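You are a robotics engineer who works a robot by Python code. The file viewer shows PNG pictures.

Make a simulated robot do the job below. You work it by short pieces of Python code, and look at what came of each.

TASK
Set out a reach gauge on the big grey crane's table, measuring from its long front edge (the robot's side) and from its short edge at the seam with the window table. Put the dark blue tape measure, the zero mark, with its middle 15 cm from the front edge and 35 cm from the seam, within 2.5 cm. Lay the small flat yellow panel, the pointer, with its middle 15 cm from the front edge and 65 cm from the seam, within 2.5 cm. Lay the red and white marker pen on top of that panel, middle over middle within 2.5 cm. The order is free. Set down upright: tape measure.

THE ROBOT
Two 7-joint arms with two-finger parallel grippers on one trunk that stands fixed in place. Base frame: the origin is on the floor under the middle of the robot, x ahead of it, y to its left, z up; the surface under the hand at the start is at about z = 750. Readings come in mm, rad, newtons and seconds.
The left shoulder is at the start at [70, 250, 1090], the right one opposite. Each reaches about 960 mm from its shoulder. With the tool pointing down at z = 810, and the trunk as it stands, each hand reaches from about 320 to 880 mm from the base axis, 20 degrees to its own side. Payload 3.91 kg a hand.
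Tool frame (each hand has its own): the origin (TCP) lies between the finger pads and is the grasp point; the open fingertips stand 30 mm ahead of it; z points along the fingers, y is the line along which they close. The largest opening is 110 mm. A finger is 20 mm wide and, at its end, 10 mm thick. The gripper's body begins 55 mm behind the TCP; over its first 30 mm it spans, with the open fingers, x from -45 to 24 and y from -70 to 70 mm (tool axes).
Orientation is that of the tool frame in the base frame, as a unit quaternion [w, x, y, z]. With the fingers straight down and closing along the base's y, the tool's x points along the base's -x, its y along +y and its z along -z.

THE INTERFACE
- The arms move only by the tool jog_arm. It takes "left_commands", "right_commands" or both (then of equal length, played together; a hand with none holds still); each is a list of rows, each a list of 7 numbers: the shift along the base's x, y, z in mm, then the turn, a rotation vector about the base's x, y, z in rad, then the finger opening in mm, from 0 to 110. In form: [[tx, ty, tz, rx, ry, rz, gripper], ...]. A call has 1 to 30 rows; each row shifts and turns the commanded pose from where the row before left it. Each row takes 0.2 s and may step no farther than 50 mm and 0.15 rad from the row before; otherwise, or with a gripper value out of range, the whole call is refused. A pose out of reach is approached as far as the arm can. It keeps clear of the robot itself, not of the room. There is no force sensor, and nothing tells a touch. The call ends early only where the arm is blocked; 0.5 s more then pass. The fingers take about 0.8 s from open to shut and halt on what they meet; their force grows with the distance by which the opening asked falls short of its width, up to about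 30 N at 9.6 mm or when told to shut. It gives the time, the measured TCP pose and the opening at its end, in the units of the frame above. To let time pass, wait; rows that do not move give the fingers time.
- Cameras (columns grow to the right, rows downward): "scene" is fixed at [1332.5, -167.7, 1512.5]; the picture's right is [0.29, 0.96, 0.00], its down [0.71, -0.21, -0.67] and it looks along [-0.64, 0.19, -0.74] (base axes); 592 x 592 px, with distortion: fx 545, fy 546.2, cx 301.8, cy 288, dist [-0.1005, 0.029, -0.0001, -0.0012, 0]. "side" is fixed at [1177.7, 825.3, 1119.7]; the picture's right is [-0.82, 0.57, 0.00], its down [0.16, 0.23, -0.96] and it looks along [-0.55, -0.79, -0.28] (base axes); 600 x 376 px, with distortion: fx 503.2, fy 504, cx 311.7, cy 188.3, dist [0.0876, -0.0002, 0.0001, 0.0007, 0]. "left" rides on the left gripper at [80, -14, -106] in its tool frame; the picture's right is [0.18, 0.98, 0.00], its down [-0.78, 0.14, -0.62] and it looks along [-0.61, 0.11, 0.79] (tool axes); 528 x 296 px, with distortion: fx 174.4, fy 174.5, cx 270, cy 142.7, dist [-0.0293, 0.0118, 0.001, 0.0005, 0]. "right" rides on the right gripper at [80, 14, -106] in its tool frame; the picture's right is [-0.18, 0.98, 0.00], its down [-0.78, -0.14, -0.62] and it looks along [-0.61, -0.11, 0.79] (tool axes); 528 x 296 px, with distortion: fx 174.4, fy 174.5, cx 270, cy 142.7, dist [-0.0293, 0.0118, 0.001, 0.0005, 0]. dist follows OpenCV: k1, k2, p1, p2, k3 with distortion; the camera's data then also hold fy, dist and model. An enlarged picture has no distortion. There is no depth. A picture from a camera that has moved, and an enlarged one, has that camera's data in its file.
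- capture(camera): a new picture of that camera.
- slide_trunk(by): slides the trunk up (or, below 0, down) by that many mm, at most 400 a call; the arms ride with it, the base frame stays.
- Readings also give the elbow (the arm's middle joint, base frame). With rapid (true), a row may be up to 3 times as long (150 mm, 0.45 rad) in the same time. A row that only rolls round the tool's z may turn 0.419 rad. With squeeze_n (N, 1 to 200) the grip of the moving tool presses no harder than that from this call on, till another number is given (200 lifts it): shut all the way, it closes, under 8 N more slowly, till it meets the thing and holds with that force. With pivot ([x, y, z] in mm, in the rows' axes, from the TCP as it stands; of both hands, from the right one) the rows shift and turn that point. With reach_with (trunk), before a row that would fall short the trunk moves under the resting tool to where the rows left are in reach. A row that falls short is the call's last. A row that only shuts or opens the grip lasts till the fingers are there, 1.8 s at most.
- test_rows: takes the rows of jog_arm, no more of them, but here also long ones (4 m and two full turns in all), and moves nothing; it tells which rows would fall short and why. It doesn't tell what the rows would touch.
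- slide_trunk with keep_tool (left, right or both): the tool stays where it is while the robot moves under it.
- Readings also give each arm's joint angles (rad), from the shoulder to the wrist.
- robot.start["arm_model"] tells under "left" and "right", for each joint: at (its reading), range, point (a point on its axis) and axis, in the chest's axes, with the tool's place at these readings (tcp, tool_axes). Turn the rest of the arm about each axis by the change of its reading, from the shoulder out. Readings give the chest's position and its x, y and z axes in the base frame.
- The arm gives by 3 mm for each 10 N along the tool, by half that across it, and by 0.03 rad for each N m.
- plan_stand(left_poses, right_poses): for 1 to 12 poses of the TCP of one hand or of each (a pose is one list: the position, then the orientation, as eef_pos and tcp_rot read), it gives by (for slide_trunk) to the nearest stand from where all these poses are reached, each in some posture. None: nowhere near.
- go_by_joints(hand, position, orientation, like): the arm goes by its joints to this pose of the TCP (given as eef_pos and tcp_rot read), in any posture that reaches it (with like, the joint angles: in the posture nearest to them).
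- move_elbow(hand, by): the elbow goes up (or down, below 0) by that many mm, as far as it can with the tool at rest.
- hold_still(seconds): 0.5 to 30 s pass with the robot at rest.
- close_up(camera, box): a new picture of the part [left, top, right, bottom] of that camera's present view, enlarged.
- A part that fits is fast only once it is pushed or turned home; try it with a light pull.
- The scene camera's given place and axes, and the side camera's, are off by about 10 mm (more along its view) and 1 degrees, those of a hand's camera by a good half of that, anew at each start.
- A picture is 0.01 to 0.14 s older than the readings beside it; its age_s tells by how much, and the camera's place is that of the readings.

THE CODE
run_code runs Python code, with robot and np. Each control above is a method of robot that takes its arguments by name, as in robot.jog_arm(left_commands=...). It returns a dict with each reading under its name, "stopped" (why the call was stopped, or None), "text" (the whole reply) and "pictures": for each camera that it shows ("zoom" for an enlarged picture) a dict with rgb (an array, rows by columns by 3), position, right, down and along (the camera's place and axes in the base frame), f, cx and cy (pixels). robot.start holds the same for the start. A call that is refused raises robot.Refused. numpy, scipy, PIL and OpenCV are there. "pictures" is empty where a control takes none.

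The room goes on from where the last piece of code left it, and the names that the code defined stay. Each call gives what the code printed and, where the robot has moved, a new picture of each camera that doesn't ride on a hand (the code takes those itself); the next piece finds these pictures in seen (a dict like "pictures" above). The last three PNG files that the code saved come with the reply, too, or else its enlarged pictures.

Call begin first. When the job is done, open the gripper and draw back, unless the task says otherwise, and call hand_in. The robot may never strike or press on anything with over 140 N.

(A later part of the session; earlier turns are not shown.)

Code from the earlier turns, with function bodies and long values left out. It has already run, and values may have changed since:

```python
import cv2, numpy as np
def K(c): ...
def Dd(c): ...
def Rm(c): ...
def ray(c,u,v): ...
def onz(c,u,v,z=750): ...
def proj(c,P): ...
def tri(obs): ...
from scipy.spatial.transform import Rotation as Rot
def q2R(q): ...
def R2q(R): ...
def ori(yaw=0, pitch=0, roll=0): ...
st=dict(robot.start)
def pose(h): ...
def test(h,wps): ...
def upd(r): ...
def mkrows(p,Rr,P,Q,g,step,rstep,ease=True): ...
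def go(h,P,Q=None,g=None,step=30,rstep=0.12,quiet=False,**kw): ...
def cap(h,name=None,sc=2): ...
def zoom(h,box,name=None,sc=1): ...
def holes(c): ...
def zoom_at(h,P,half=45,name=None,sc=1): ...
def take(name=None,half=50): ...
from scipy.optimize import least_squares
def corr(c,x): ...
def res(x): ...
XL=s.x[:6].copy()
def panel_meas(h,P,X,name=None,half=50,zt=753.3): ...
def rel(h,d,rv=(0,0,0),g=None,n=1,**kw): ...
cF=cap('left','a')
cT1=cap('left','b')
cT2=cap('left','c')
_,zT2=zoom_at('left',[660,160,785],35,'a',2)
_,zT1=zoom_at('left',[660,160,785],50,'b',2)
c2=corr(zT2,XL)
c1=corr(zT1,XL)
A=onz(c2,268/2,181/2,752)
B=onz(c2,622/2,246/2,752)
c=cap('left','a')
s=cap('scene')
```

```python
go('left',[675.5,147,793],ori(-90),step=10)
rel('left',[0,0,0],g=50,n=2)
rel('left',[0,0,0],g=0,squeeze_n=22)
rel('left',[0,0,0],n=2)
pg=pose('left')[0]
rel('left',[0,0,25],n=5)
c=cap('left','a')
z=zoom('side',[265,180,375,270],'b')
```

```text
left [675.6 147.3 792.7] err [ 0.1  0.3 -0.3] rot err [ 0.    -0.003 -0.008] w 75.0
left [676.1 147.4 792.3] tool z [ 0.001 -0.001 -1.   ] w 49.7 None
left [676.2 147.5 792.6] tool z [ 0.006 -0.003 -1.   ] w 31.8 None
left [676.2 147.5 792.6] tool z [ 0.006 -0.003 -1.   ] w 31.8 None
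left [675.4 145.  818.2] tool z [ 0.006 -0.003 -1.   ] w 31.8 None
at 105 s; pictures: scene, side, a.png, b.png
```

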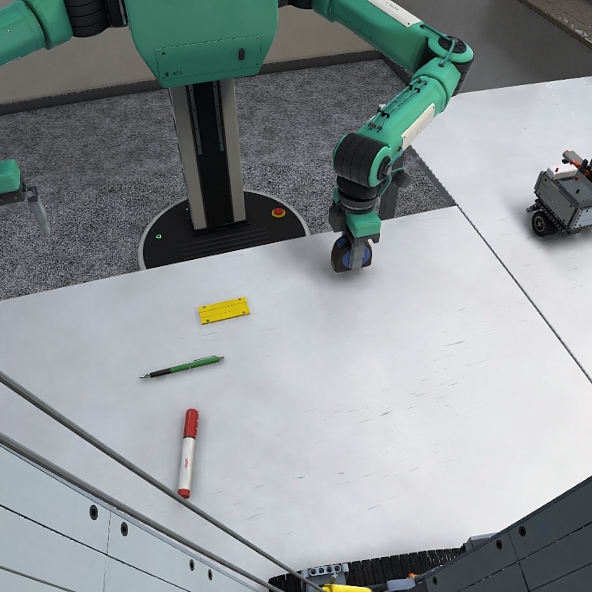

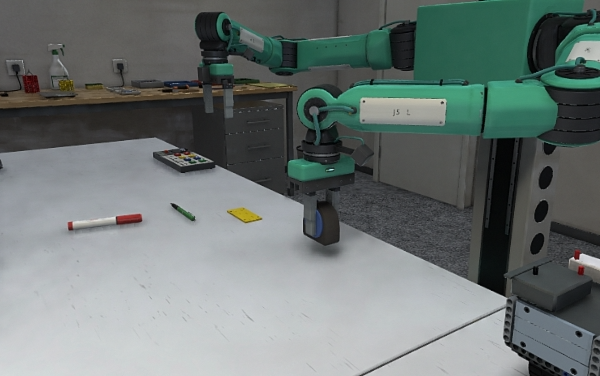

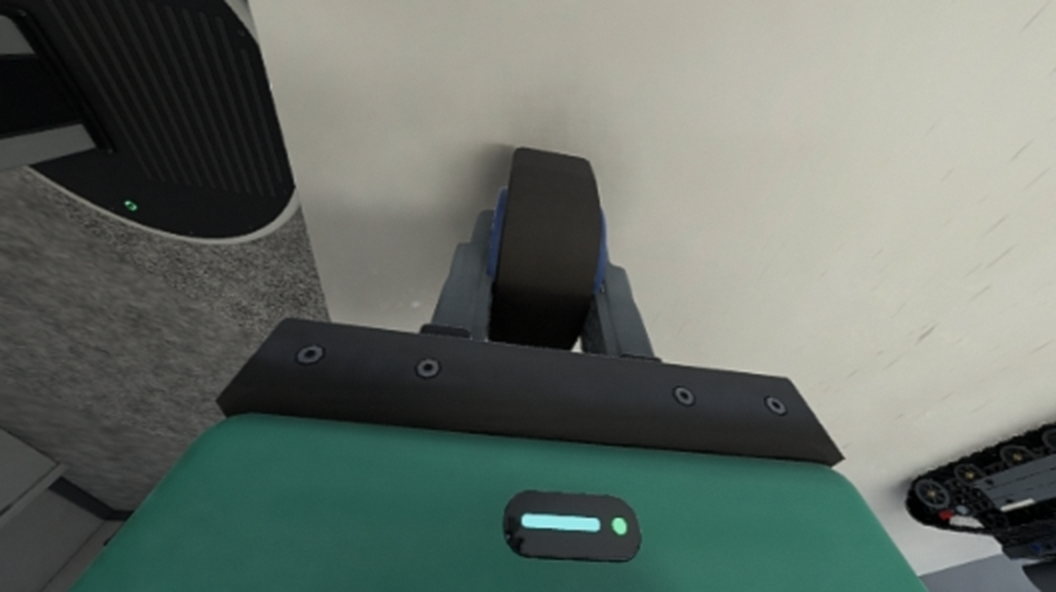

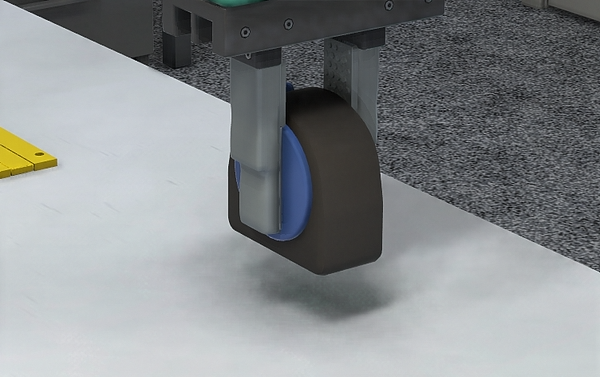

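```python
go('left',[701.5,95,818],ori(-90),step=12)
go('left',[701.5,95,798],ori(-90),step=5)
p=pose('left')[0]
rel('left',[701.5-p[0],95-p[1],792.3-p[2]],n=5)
rel('left',[0,0,0],n=1)
z=zoom('side',[235,180,345,270],'a')
rel('left',[0,0,0],g=40,n=2);rel('left',[0,0,0],g=75,n=3)
go('left',[701.5,95,900],ori(-90),step=15)
_,zT3=zoom_at('left',[701,95,785],50,'b',2)
```

```text
left [702.1  95.5 818.1] err [0.6 0.5 0.1] rot err [ 0.001 -0.001 -0.   ] w 31.8
left [701.8  96.1 797.2] err [ 0.3  1.1 -0.8] rot err [ 0.001 -0.001  0.003] w 31.8
left [701.2  95.3 793.5] tool z [ 0.003  0.    -1.   ] w 31.8 None
left [701.2  95.3 793.5] tool z [ 0.003  0.    -1.   ] w 31.8 None
left [701.3  96.1 792.8] tool z [-0.006  0.003 -1.   ] w 39.9 None
left [701.4  96.6 792.7] tool z [ 0.003  0.    -1.   ] w 75.1 None
left [700.7  94.5 899.9] err [-0.8 -0.5 -0.1] rot err [-0.001  0.004  0.003] w 75.1
at 115 s; pictures: scene, side, a.png, b.png
```

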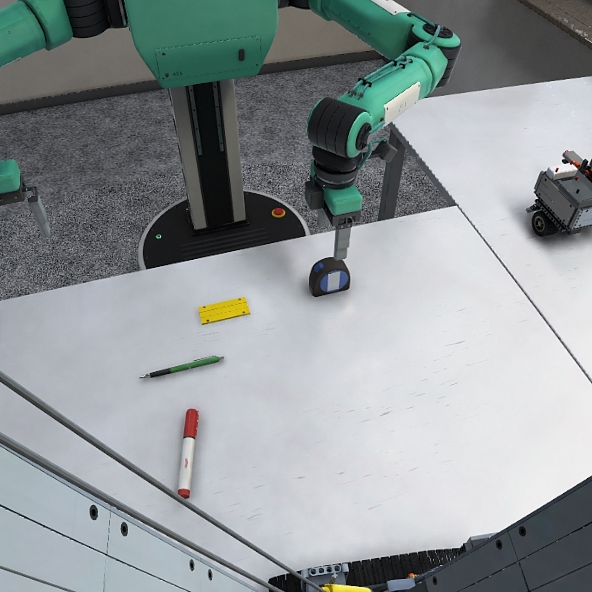

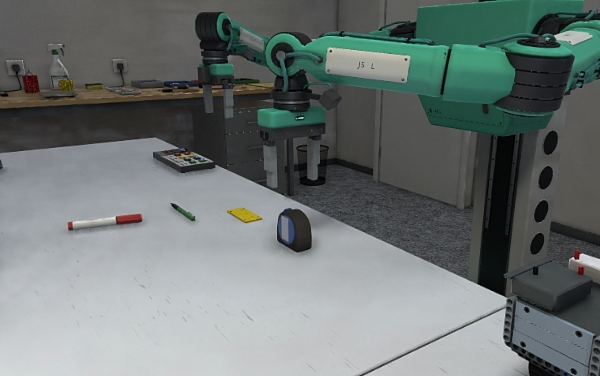

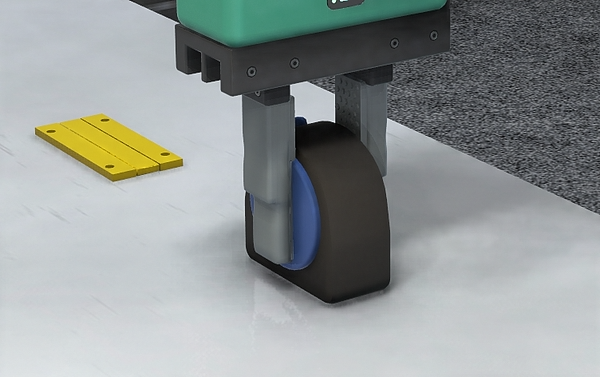

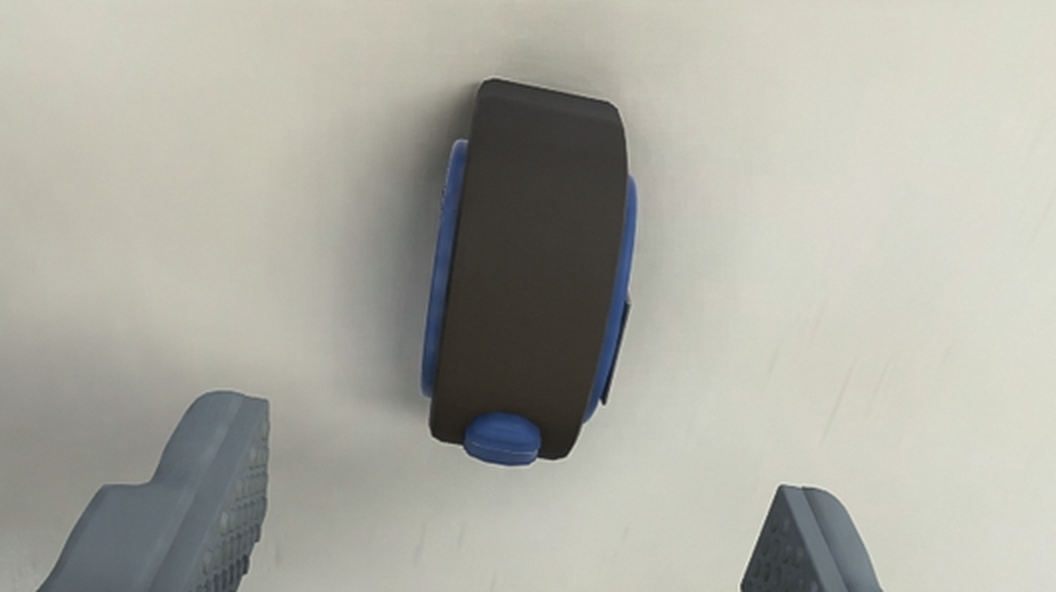

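```python
c=corr(zT3,XL); print('rear bottom',onz(c,484/2,79/2,753),onz(c,614/2,101/2,753))
go('left',[620,300,990],ori(0),g=110)
RZ=[]
PP=[698.5,-105,753]
def takeR(name=None,half=58):
    c,z=zoom_at('right',PP,half,name,2); hs,_=holes(z); RZ.append((z,hs)); 
    print(np.round([onz(z,u,v,753) for u,v in hs],1)[:,:2].tolist())
go('right',[680,-130,900],ori(0),quiet=True);takeR('a')
go('right',[640,-105,870],ori(0),quiet=True);takeR()
go('right',[690,-125,860],ori(0,25),quiet=True);takeR('b')
go('right',[690,-115,880],ori(-45),quiet=True);takeR()
go('right',[700,-130,900],ori(-90),quiet=True);takeR()
go('right',[700,-105,860],ori(-90),quiet=True,g=62);takeR('c')
```

```text
rear bottom [686.394 128.932 753.   ] [715.687 129.895 753.   ]
left [620.9 300.4 991.1] err [0.9 0.4 1.1] rot err [ 0.     0.004 -0.002] w 110.1
[[675.0, -70.5], [674.4, -135.4], [706.2, -70.9], [705.5, -135.7]]
[[677.3, -70.6], [676.7, -135.5], [708.3, -70.9], [707.8, -135.7]]
[[676.5, -71.1], [675.9, -134.8], [707.0, -71.4], [706.3, -135.0]]
[[679.6, -64.8], [710.9, -65.0], [678.8, -129.8], [710.2, -130.0]]
[[717.4, -65.1], [686.0, -64.9], [716.8, -130.2], [685.5, -129.9]]
[[717.2, -64.3], [686.0, -64.1], [716.7, -129.0], [685.5, -128.9]]
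at 133 s; pictures: scene, side, a.png, b.png, c.png
```

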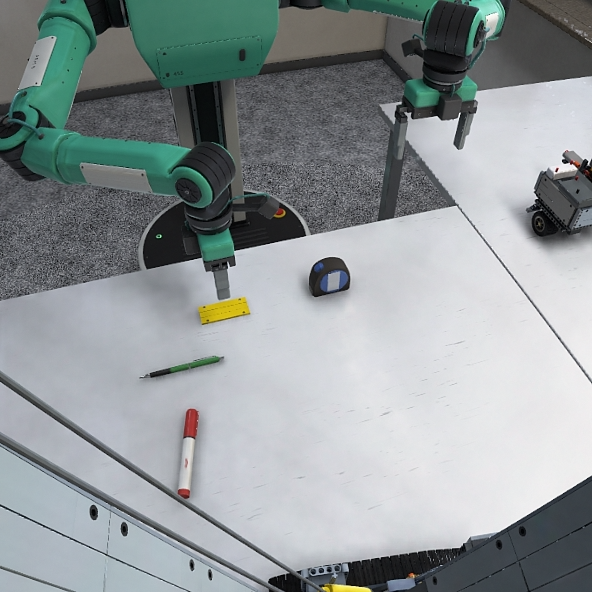

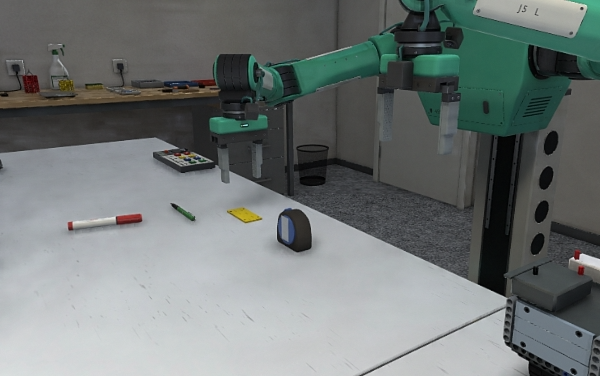

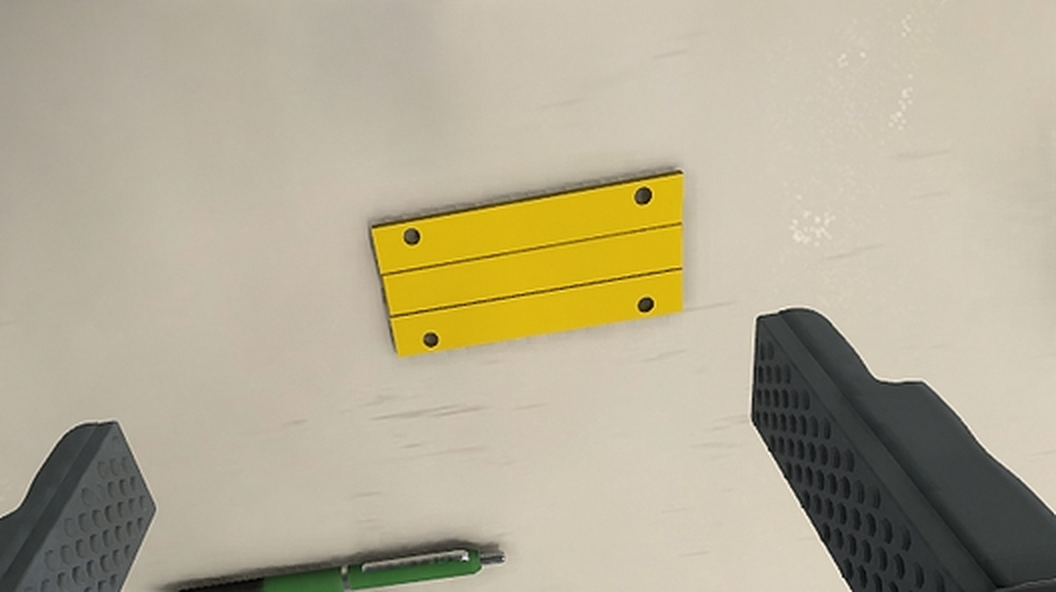

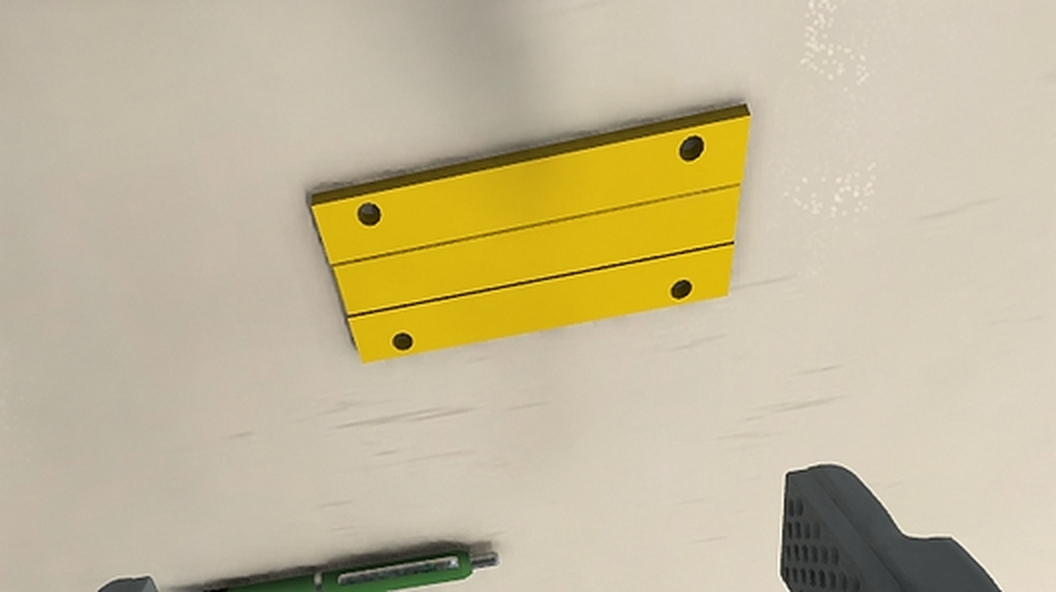

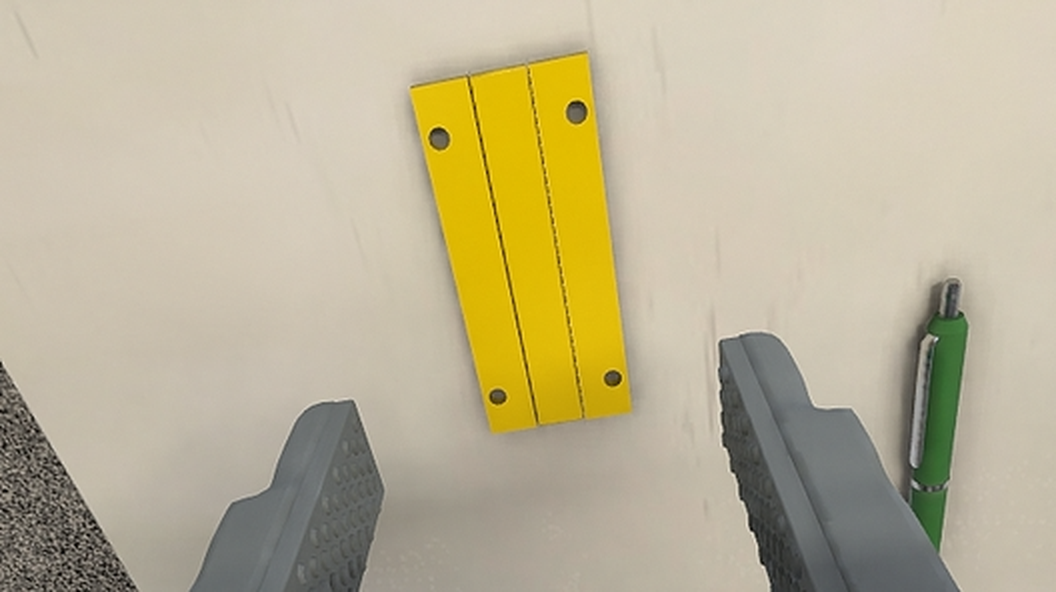

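```python
H0=np.array([[682.5,-72],[714.5,-72],[682,-138],[714,-138]],float)
obs=[]
for z,hs in RZ:
    for u,v in hs:
        p=onz(z,u,v,753)[:2]; j=np.argmin(np.linalg.norm(H0-p,axis=1)); obs.append((z,j,u,v))
s=least_squares(lambda x:np.r_[res(x),(x[6]-753.3)/0.3],np.r_[np.zeros(6),753,H0.ravel()],x_scale=np.r_[1,1,1,.005,.005,.005,np.ones(9)])
print(s.x, np.sqrt(np.mean(s.fun**2))); print(np.sqrt(np.diag(np.linalg.inv(s.jac.T@s.jac))))
XR=s.x[:6].copy(); HR=s.x[7:].reshape(4,2); m=HR.mean(0); a=np.degrees(np.arctan2(*(HR[0]+HR[1]-HR[2]-HR[3])[::-1])); print(m,a)
Q=ori(a-180)
go('right',[m[0],m[1],800],Q,step=12)
go('right',[m[0],m[1],785],Q,step=5)
c=cap('right','a')
z=zoom('side',[200,178,290,235],'b')
```

```text
[  -5.482   -2.035   -0.097   -0.002   -0.009    0.001  753.489  684.288
  -71.996  715.614  -72.278  683.6   -137.035  714.932 -137.321] 0.8430974776847618
[1.099 1.254 1.29  0.005 0.005 0.004 0.295 0.407 0.415 0.425 0.415 0.341
 0.34  0.355 0.346]
[ 699.608 -104.657] 89.39650479913165
right [ 699.7 -105.7  801.3] err [ 0.092 -1.043  1.3  ] rot err [-0.001 -0.004  0.008] w 61.8
right [ 700.5 -103.9  784.7] err [ 0.892  0.757 -0.3  ] rot err [-0.004 -0.004 -0.001] w 61.8
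at 136 s; pictures: scene, side, a.png, b.png
```

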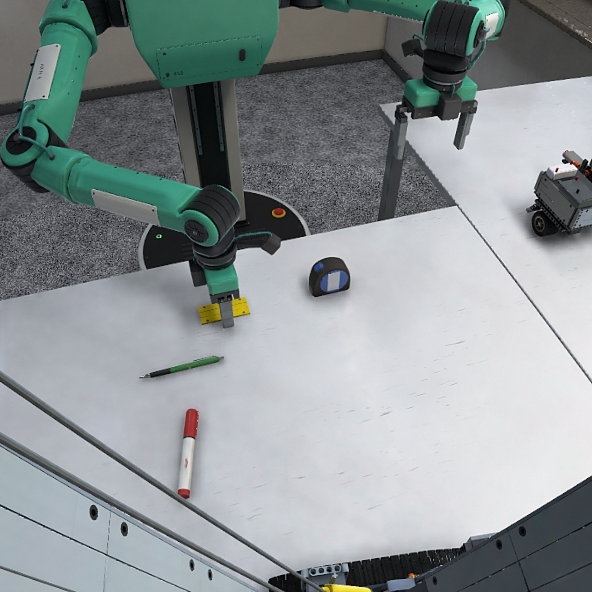

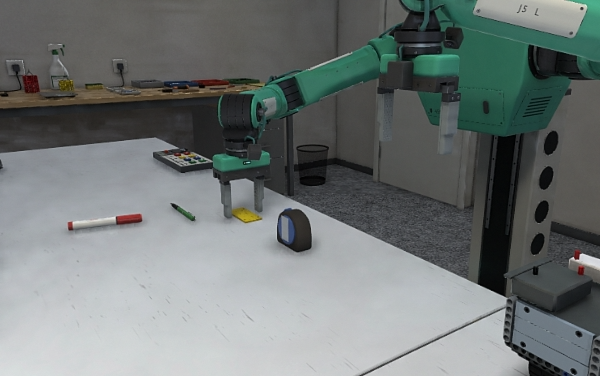

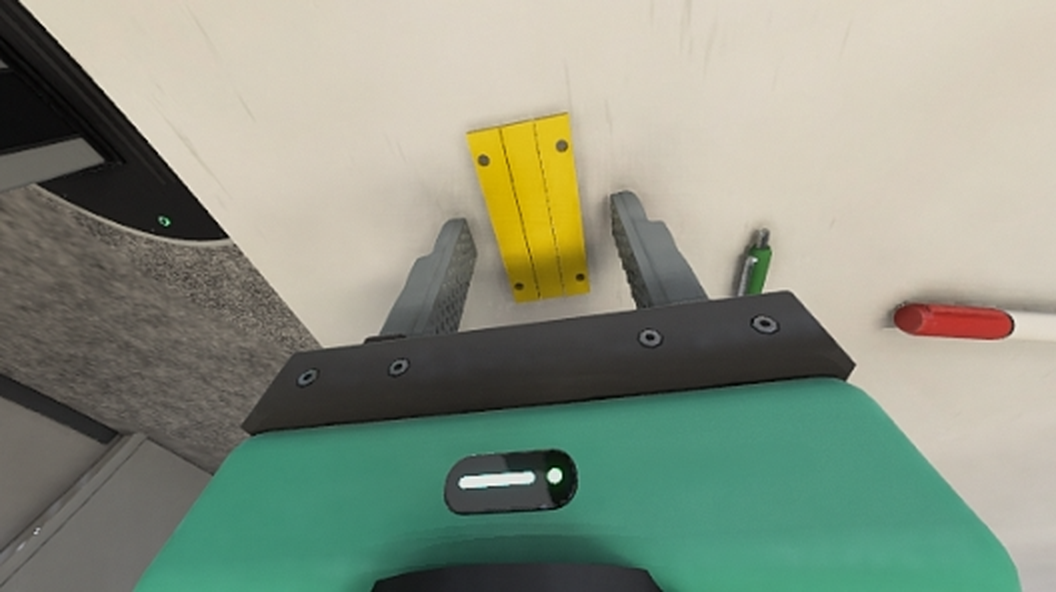

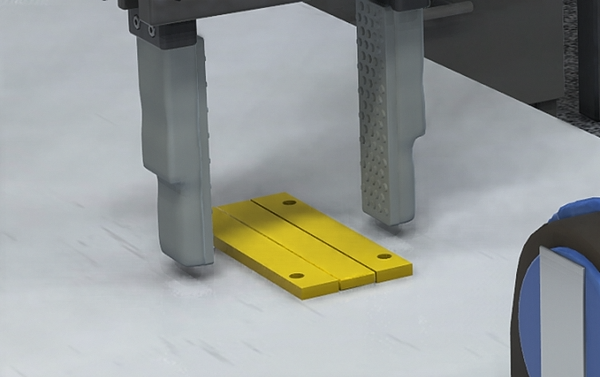

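```python
rel('right',[-0.7,0,-2.5],n=2);rel('right',[0,0,-1.5],g=50,n=2);rel('right',[0,0,-0.7])
z=zoom('side',[210,190,275,231],'a')
rel('right',[0,0,0],g=0,squeeze_n=15)
rel('right',[0,0,0],n=2)
rel('right',[0,0,15],n=4)
z=zoom('side',[210,185,275,226],'b')
```

```text
right [ 698.6 -105.9  781.4] tool z [ 0.004 -0.004 -1.   ] w 61.8 None
right [ 699.6 -103.   781. ] tool z [-0.004 -0.001 -1.   ] w 50.1 None
right [ 699.8 -103.1  780.9] tool z [-0.004 -0.001 -1.   ] w 49.5 None
right [ 700.1 -103.2  780.8] tool z [-0.    -0.003 -1.   ] w 39.5 None
right [ 700.1 -103.2  780.8] tool z [-0.    -0.003 -1.   ] w 39.4 None
right [ 698.9 -104.5  794.7] tool z [-0.001 -0.001 -1.   ] w 39.4 None
at 141 s; pictures: scene, side, a.png, b.png
```

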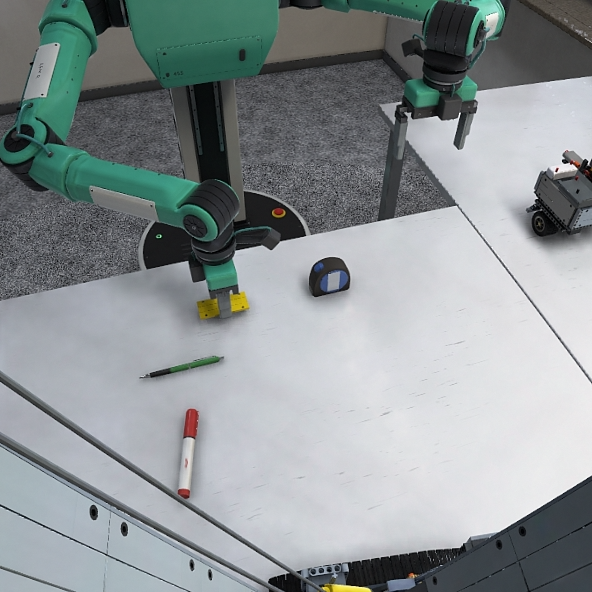

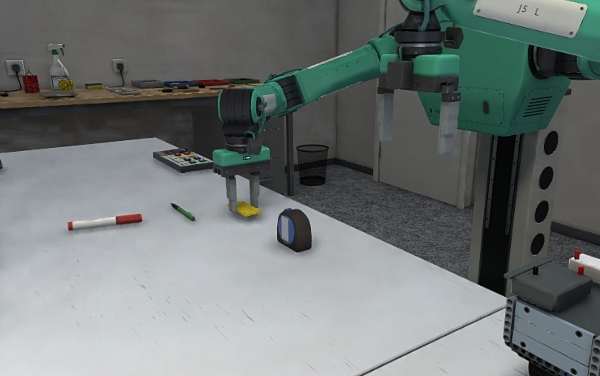

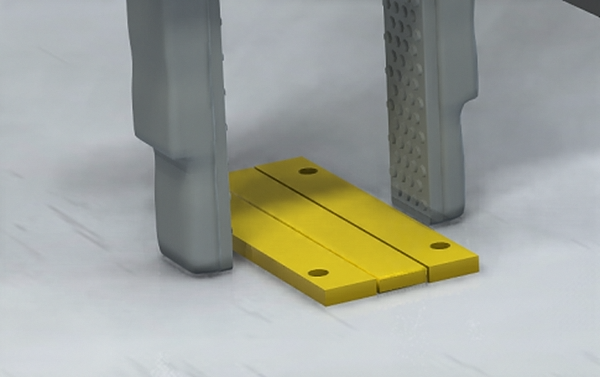

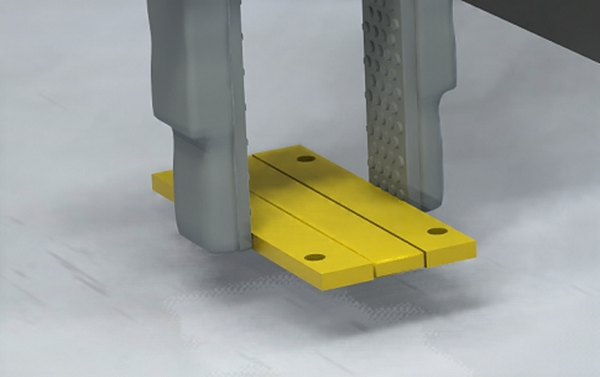

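```python
go('right',[701.5,-204,796],ori(-90),step=15)
go('right',[701.5,-204,785],ori(-90),step=4)
p=pose('right')[0]
rel('right',[701.5-p[0],-204-p[1],780.6-p[2]],n=4)
rel('right',[0,0,0],g=46);rel('right',[0,0,0],g=60,n=2)
go('right',[701.5,-204,870],ori(-90),step=15)
mp,ap,_,_=panel_meas('right',[701,-205,753],XR,'a',half=58)
go('right',[800,-215,900],ori(-15,20),g=60)
cM=cap('right','b')
_,zM=zoom_at('right',[950,-215,758],50,'c',2)
```

```text
right [ 701.5 -204.6  797.2] err [ 0.  -0.6  1.2] rot err [-0.001  0.001 -0.001] w 39.4
right [ 703.3 -203.4  784.5] err [ 1.8  0.6 -0.5] rot err [-0.001  0.001 -0.001] w 39.4
right [ 700.6 -203.8  779.6] tool z [-0.001 -0.001 -1.   ] w 39.4 None
right [ 700.7 -204.   780.8] tool z [ 0.003 -0.006 -1.   ] w 46.1 None
right [ 700.7 -205.3  780.9] tool z [ 0.003 -0.006 -1.   ] w 60.3 None
right [ 700.5 -203.6  870.4] err [-1.   0.4  0.4] rot err [ 0.004  0.001 -0.004] w 60.3
holes mean [ 699.966 -204.832] angle 89.79445249657432 sv [65.001 31.327] rect [ 699.9 -204.8] [87.3 39.7] 89.7
right [ 801.2 -214.7  899.1] err [ 1.2  0.3 -0.9] rot err [-0.004 -0.001  0.005] w 60.3
at 154 s; pictures: scene, side, a.png, b.png, c.png
```

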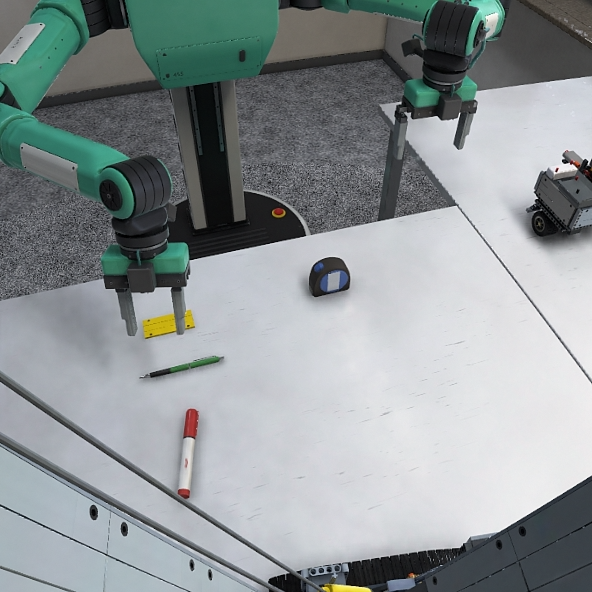

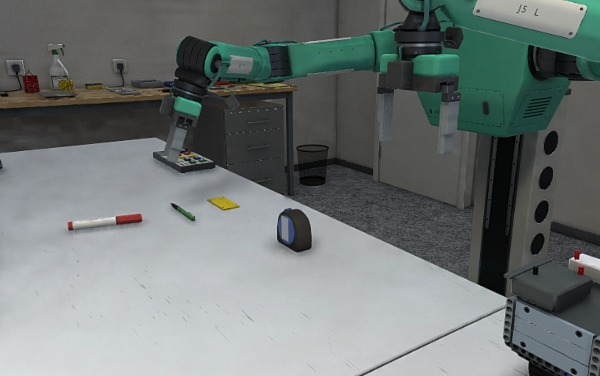

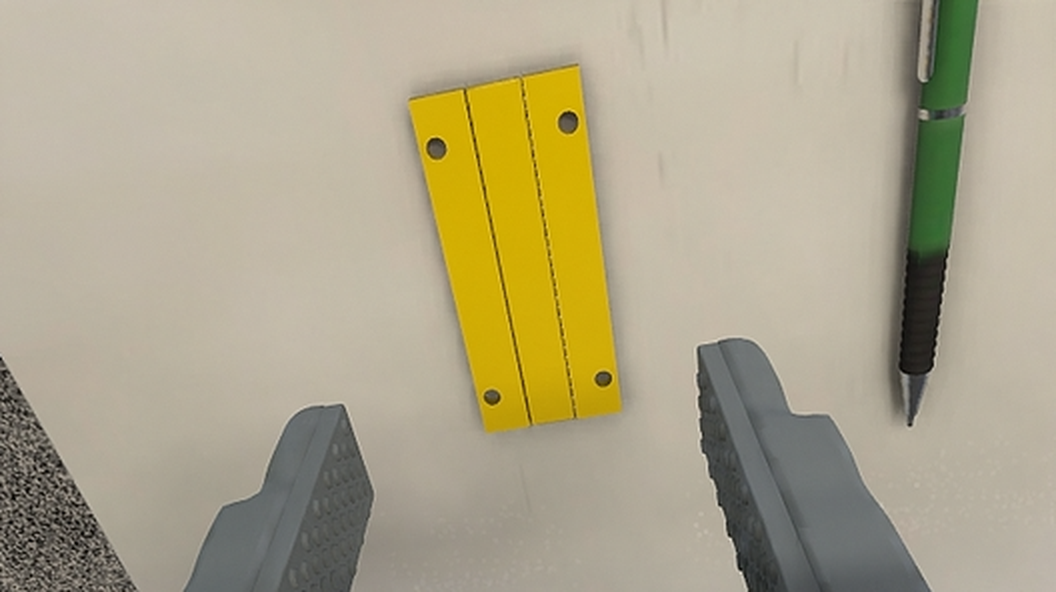

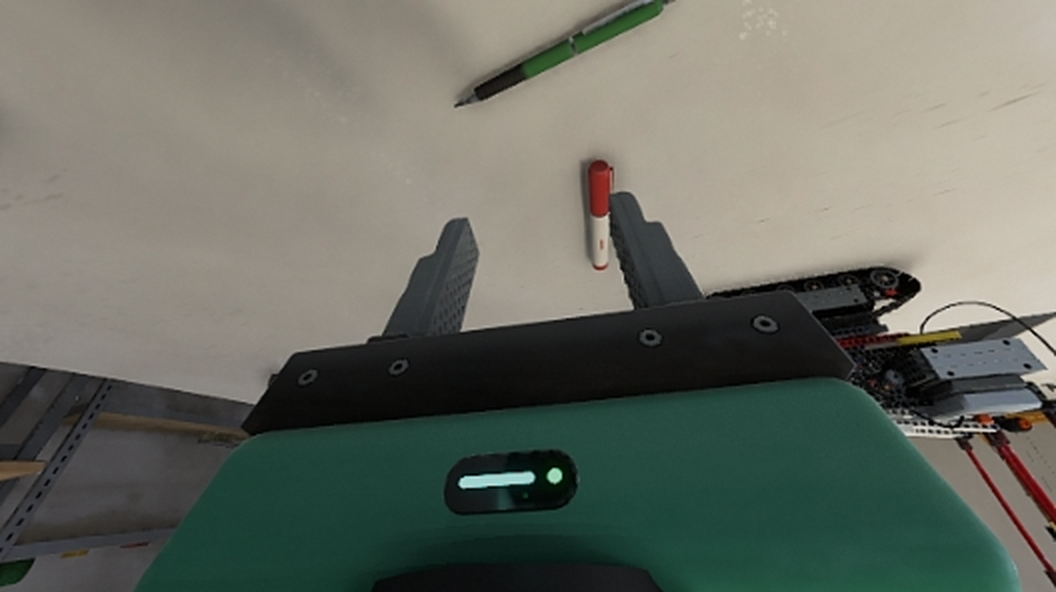

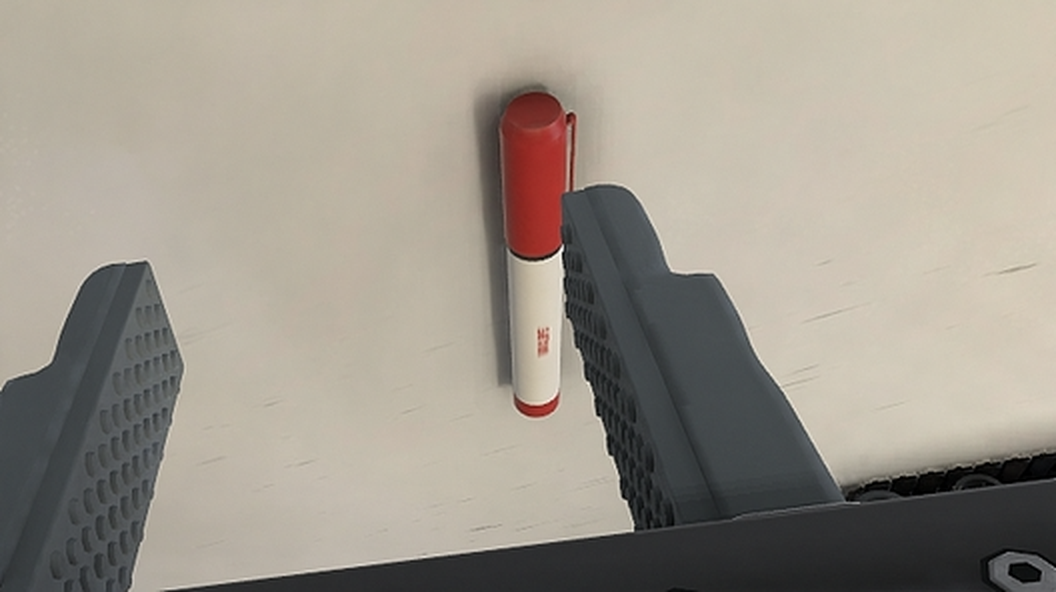

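```python
c=corr(zM,XR)
E1=onz(c,533/2,111/2,759);E2=onz(c,536/2,404/2,759);print(E1,E2,np.linalg.norm(E2-E1),np.degrees(np.arctan2(*(E2-E1)[[1,0]])))
print('cap end',onz(c,534/2,256/2,768),'dia',np.linalg.norm(onz(c,501/2,160/2,759)-onz(c,565/2,160/2,759)),np.linalg.norm(onz(c,510/2,330/2,759)-onz(c,562/2,330/2,759)))
u=(E2-E1)/np.linalg.norm(E2-E1); yawM=np.degrees(np.arctan2(u[1],u[0])); Mc=(E1+E2)/2; print(Mc,yawM)
def tcp_for(G,yaw,p,low=751.5):
    # G: point on the marker axis to hold; the finger's lowest corner at height low
    Q=ori(yaw,p); pr=np.radians(p)
    z=low+30*np.cos(pr)+10*np.sin(pr)
    t=(z-G[2])/np.cos(pr)
    return np.array(G)-Q[:,2]*t,Q
for p in (30,35,40,45,50):
    T,Q=tcp_for(Mc,yawM,p)
    print(p,T,robot.plan_stand(right_poses=[list(map(float,np.r_[T,R2q(Q)]))])['text'],test('right',[(T-Q[:,2]*60,Q),(T,Q)]))
```

```text
[ 889.39  -195.831  759.   ] [1021.303 -232.915  759.   ] 137.02703665533963 -15.702215981600744
cap end [ 932.772 -209.523  768.   ] dia 17.93480509597096 17.97245886821929
[ 955.347 -214.373  759.   ] -15.702215981600743
30 [ 942.296 -210.704  782.481] by: None right hand would fall short: row 2 (row 2: the arm is stretched; short by 38.0 mm and 0.0 rad; no clear posture reaches the last pose from here; with reach_with the robot looks for a place from which the rows are in reach)
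35 [ 939.971 -210.05   781.81 ] by: None right hand would fall short: row 2 (row 2: the arm is stretched; short by 15.0 mm and 0.0 rad; the last pose is in reach with the trunk moved by -100.0 mm; with reach_with the robot looks for a place from which the rows are in reach)
40 [ 937.649 -209.398  780.909] by: None every row is in reach
45 [ 935.338 -208.748  779.784] by: None every row is in reach
50 [ 933.039 -208.102  778.444] by: -100.0 every row is in reach
at 154 s; pictures: scene, side
```

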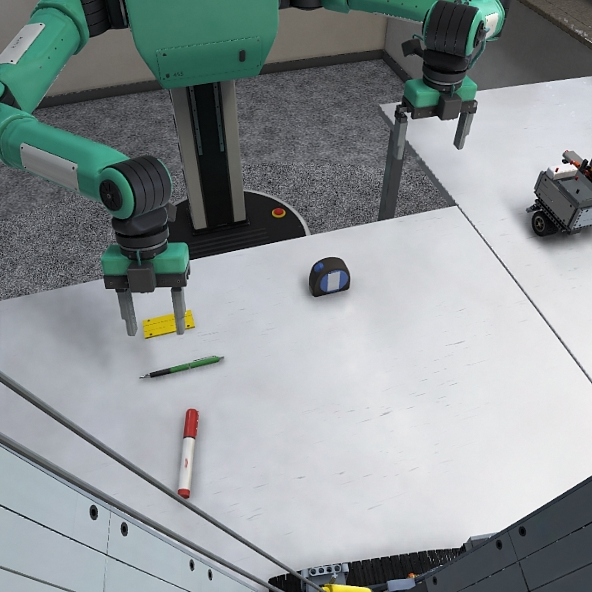

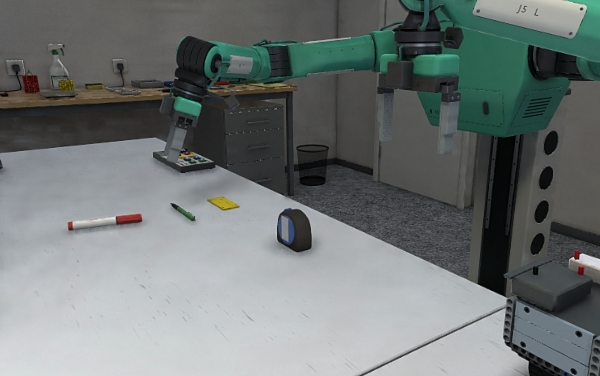

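```python
r=upd(robot.slide_trunk(by=-60)); print(r['text'])
T,Q=tcp_for(Mc,yawM,40)
go('right',T-Q[:,2]*50+[0,0,30],Q,g=50)
print(st['right_joint angles'],st['right_elbow'])
for yw in (90,-90):
    T2,Q2=tcp_for([700,-205,762.3],yw,40,754.8)
    print(yw,T2,test('right',[(T,Q),(T+[-40,0,60],Q),([760,-210,860],Q),(T2+[0,0,60],Q2),(T2,Q2)]))
c=cap('right','a')
z=zoom('side',[40,130,220,250],'b')
```

```text
clock: 154.9
left_eef_pos: [620.5, 300.3, 931.3]
left_tcp_rot: [0.0, 0.002, 1.0, 0.0]
left_width: 110.1
left_joint angles: [1.545, 0.853, -1.29, 1.639, 1.567, -1.829, 0.778]
left_elbow: [348.9, 538.2, 1030.3]
right_eef_pos: [800.0, -214.5, 840.8]
right_tcp_rot: [0.173, 0.126, 0.977, -0.024]
right_width: 60.3
right_joint angles: [1.445, 0.469, -1.354, 1.166, -2.023, 1.459, -2.206]
right_elbow: [434.1, -414.3, 990.9]
trunk travel left (down, up): [-465.0, 475.0]
chest position: [4.0, 0.2, 1030.9]
chest axes: [[1.0, 0.0, -0.0043], [0.0, 1.0, -0.0005], [0.0043, 0.0005, 1.0]]
right [ 907.4 -201.   847. ] err [ 0.691 -0.301 -2.211] rot err [0.005 0.003 0.003] w 50.2
[1.468, 0.284, -1.428, 0.834, -2.264, 1.124, -2.203] [461.8, -342.4, 991.3]
90 [ 700.    -223.384  784.209] right hand would fall short: row 4, 5 (row 4: joint 7 at its end (1 is at the shoulder); short by 31.0 mm and 0.908 rad; another posture of the arm reaches the last pose; with reach_with the robot looks for a place from which the rows are in reach)
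-90 [ 700.    -186.616  784.209] every row is in reach
at 157 s; pictures: scene, side, a.png, b.png
```

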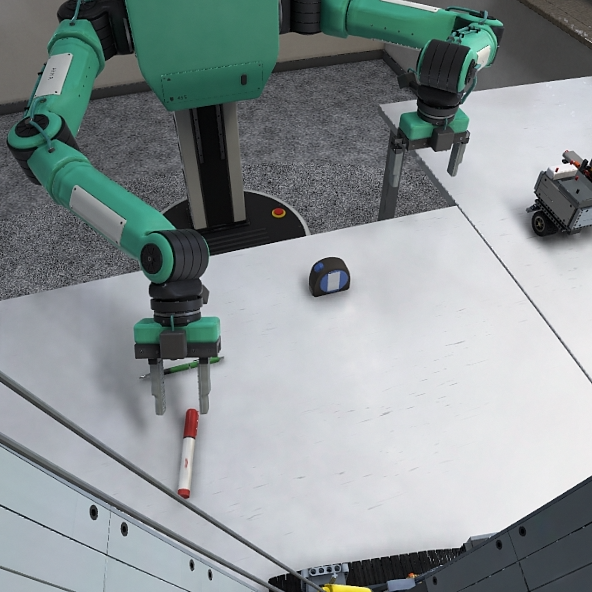

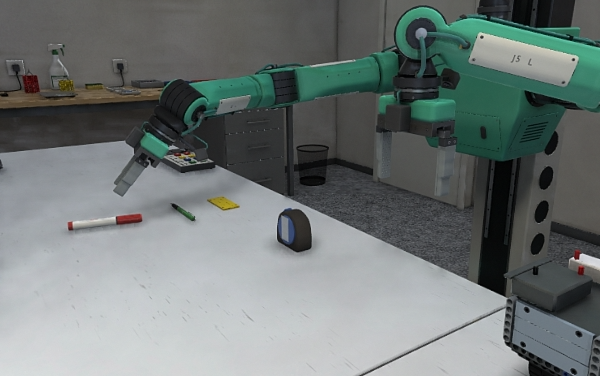

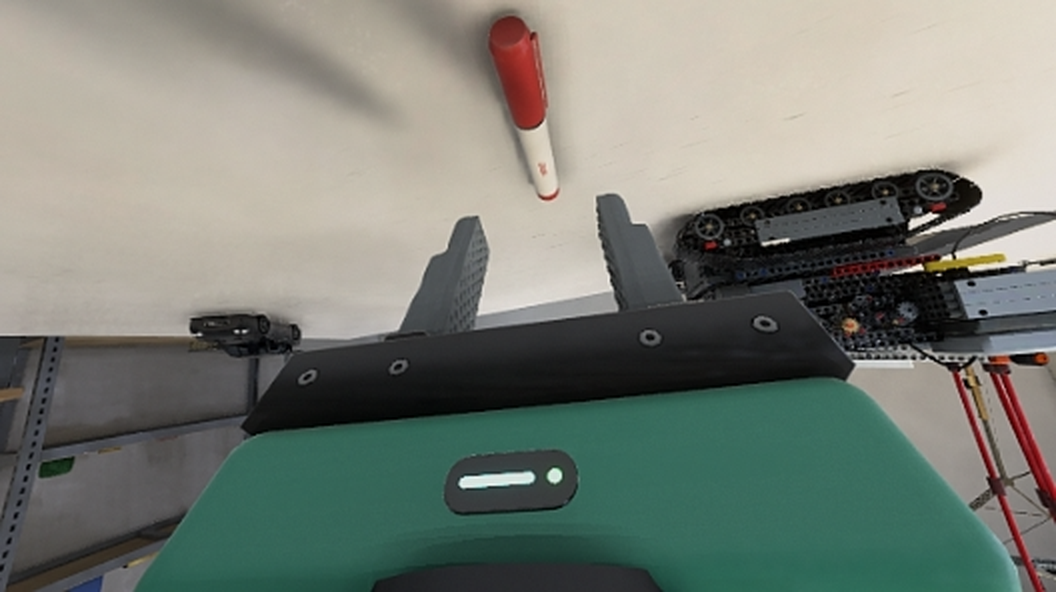

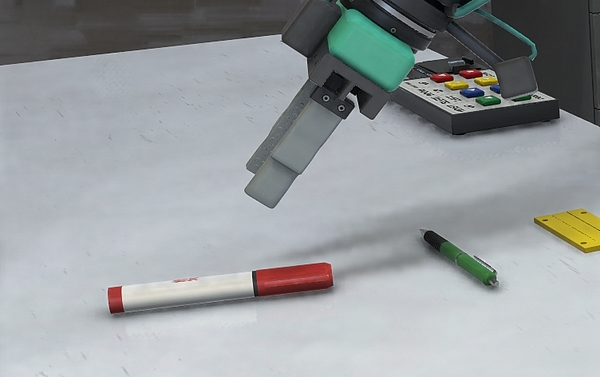

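```python
cc=corr(c,XR); print(onz(cc,508/2,33/2,759),onz(cc,548/2,191/2,759))
go('right',T+[-3,1,35],Q,step=12)
go('right',T+[0,0,10],Q,step=6)
print(st['right_joint angles'])
c=cap('right','a')
z=zoom('side',[50,165,210,265],'b')
z=zoom('scene',[130,385,250,505],'c')
```

```text
[ 891.069 -196.435  759.   ] [1019.864 -232.02   759.   ]
right [ 935.3 -207.4  817.1] err [0.651 0.998 1.191] rot err [-0.006 -0.004  0.003] w 50.2
right [ 936.7 -209.8  791.2] err [-0.949 -0.402  0.291] rot err [ 0.003  0.008 -0.007] w 50.2
[1.417, 0.145, -1.429, 0.508, -2.232, 0.963, -2.33]
at 161 s; pictures: scene, side, a.png, b.png, c.png
```

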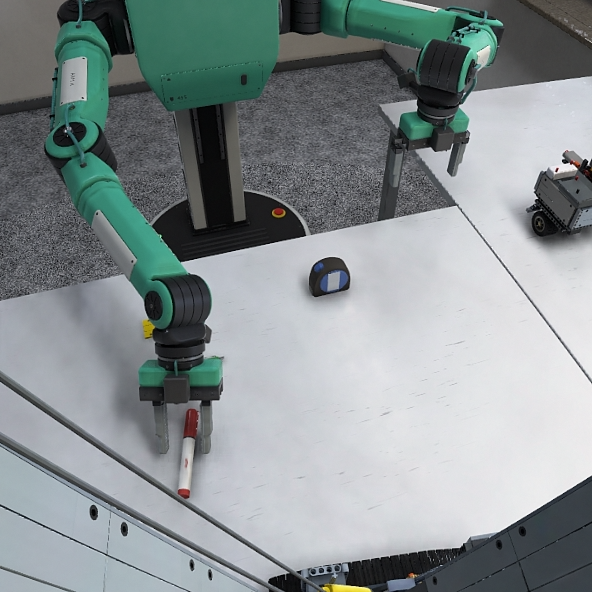

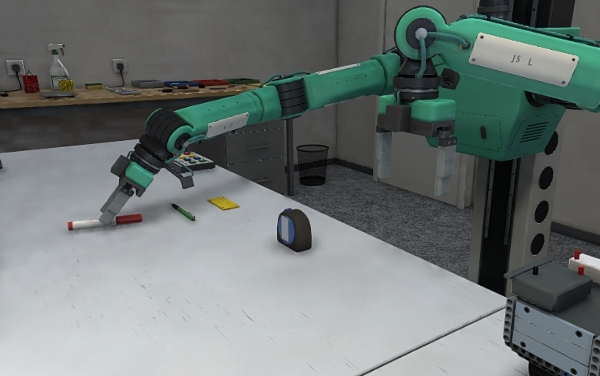

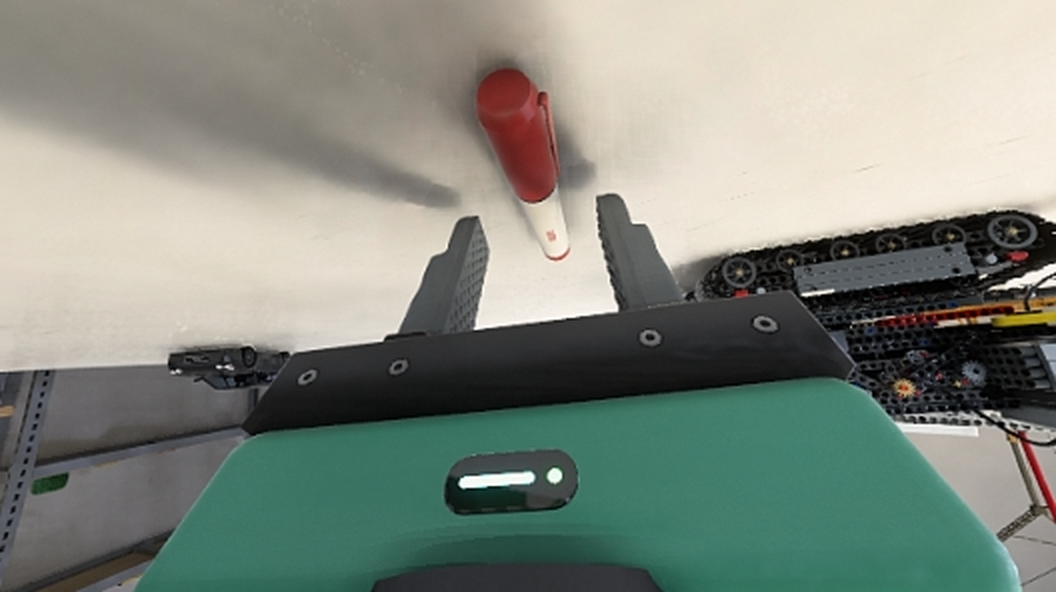

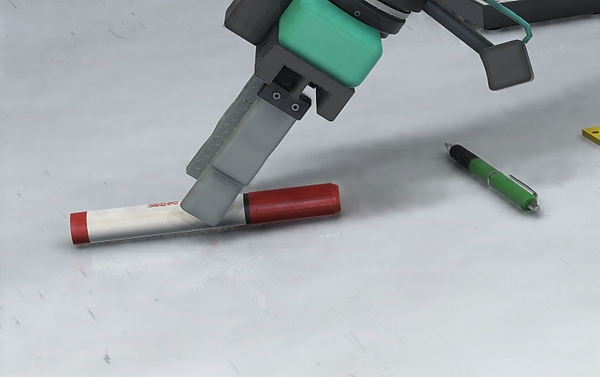

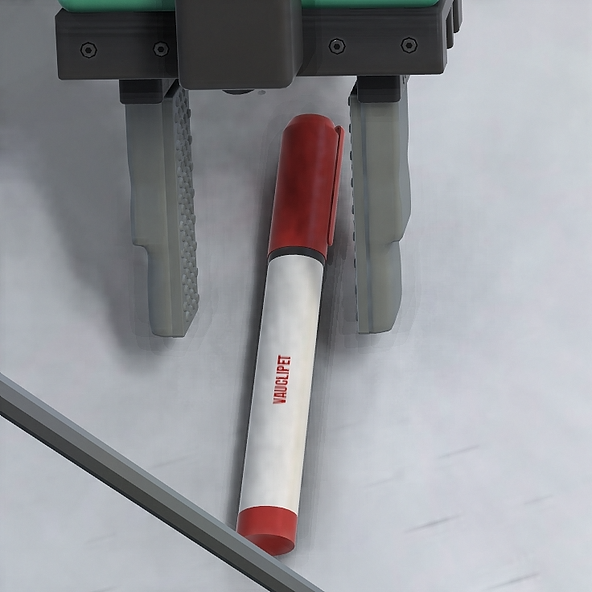

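```python
cc=corr(c,XR); p,Rr=pose('right')
for uv in ((506,92),(538,180),(557,250)):
    P=onz(cc,uv[0]/2,uv[1]/2,759); print(P,Rr.T@(P-p))
T1=T+Q[:,1]*1.5
go('right',T1+[0,0,0.3],Q,step=3,g=36)
z=zoom('side',[60,185,160,248],'a')
rel('right',[0,0,0],g=26,n=2)
rel('right',[0,0,0],g=0,squeeze_n=15)
rel('right',[0,0,0],n=2)
pG,RG=pose('right')
z=zoom('side',[60,185,160,248],'b')
z=zoom('scene',[130,385,250,505],'c')
```

```text
[ 888.704 -194.788  759.   ] [59.272  1.082 -7.168]
[ 932.981 -206.03   759.   ] [24.061  2.564 21.895]
[1018.192 -231.569  759.   ] [-44.544   1.665  78.517]
right [ 939.  -207.7  779.8] err [ 0.945  0.254 -1.409] rot err [ 0.001 -0.     0.001] w 36.3
right [ 939.9 -208.8  780. ] tool z [ 0.618 -0.173 -0.767] w 26.2 None
right [ 938.5 -207.5  781.4] tool z [ 0.623 -0.172 -0.763] w 16.2 None
right [ 938.5 -207.6  781.4] tool z [ 0.623 -0.172 -0.763] w 16.1 None
at 165 s; pictures: scene, side, a.png, b.png, c.png
```

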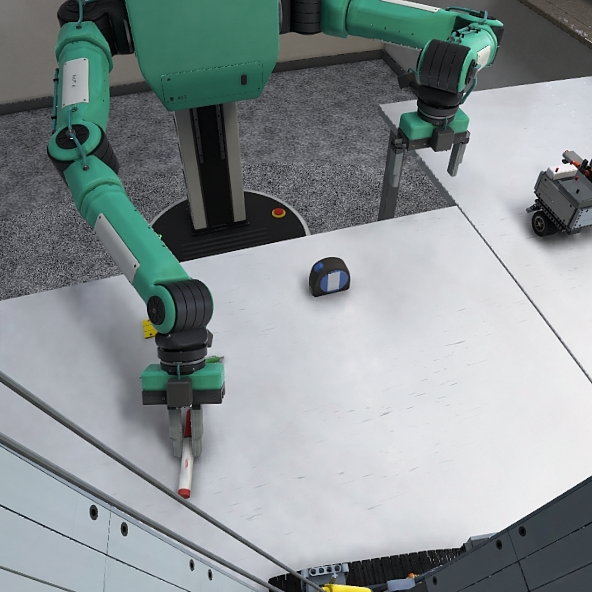

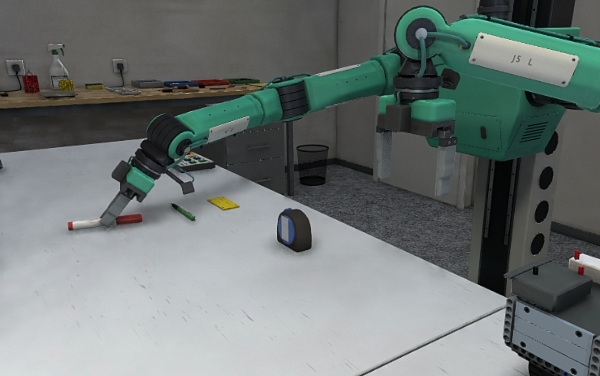

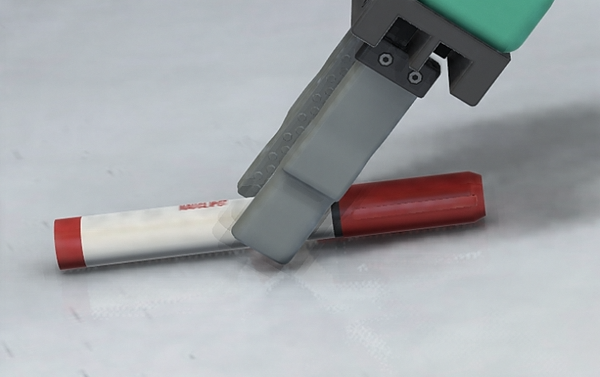

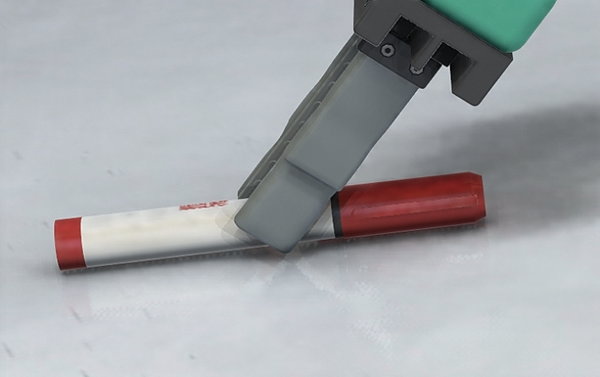

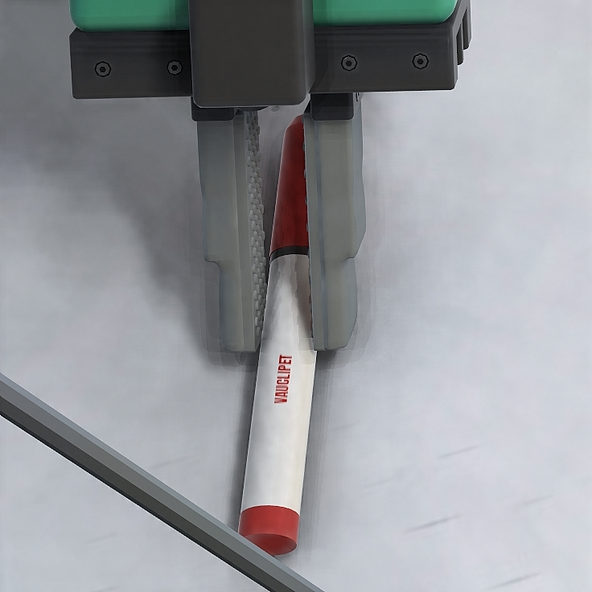

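```python
c0=cap('right')
go('right',pG+[-6,2,20],Q,step=5)
z=zoom('side',[60,175,160,238],'a')
go('right',pG+[-50,10,70],Q,step=15)
print(st['right_width'])
if st['right_width']>12:
    go('right',[740,-200,860],Q,step=25)
    Rz=Rot.from_euler('z',-90.2-yawM,degrees=True).as_matrix()
    Q2=Rz@Q
    off=Rz@(pG-(Mc+[0,1,0]))
    T2=np.array([700,-204.8,762.3])+off
    print(T2)
    go('right',T2+[0,0,60],Q2,step=20,rstep=0.08)
    print(st['right_joint angles'],st['right_elbow'])
    c=cap('right','b')
    z=zoom('scene',[110,250,240,380],'c')
```

```text
right [ 932.2 -206.2  801.7] err [-0.3 -0.6  0.3] rot err [ 0.    -0.005  0.001] w 16.1
right [ 889.7 -197.9  850.9] err [ 1.2 -0.3 -0.5] rot err [ 0.001  0.006 -0.003] w 16.1
16.1
right [ 739.3 -200.6  858.9] err [-0.7 -0.6 -1.1] rot err [0.001 0.001 0.001] w 16.1
[ 701.06  -187.023  784.7  ]
right [ 700.5 -186.2  844.4] err [-0.56   0.823 -0.3  ] rot err [-0.008  0.001  0.002] w 16.1
[1.754, 0.243, -2.002, 1.216, -1.695, 1.838, -0.672] [460.2, -328.5, 1095.3]
at 176 s; pictures: scene, side, a.png, b.png, c.png
```

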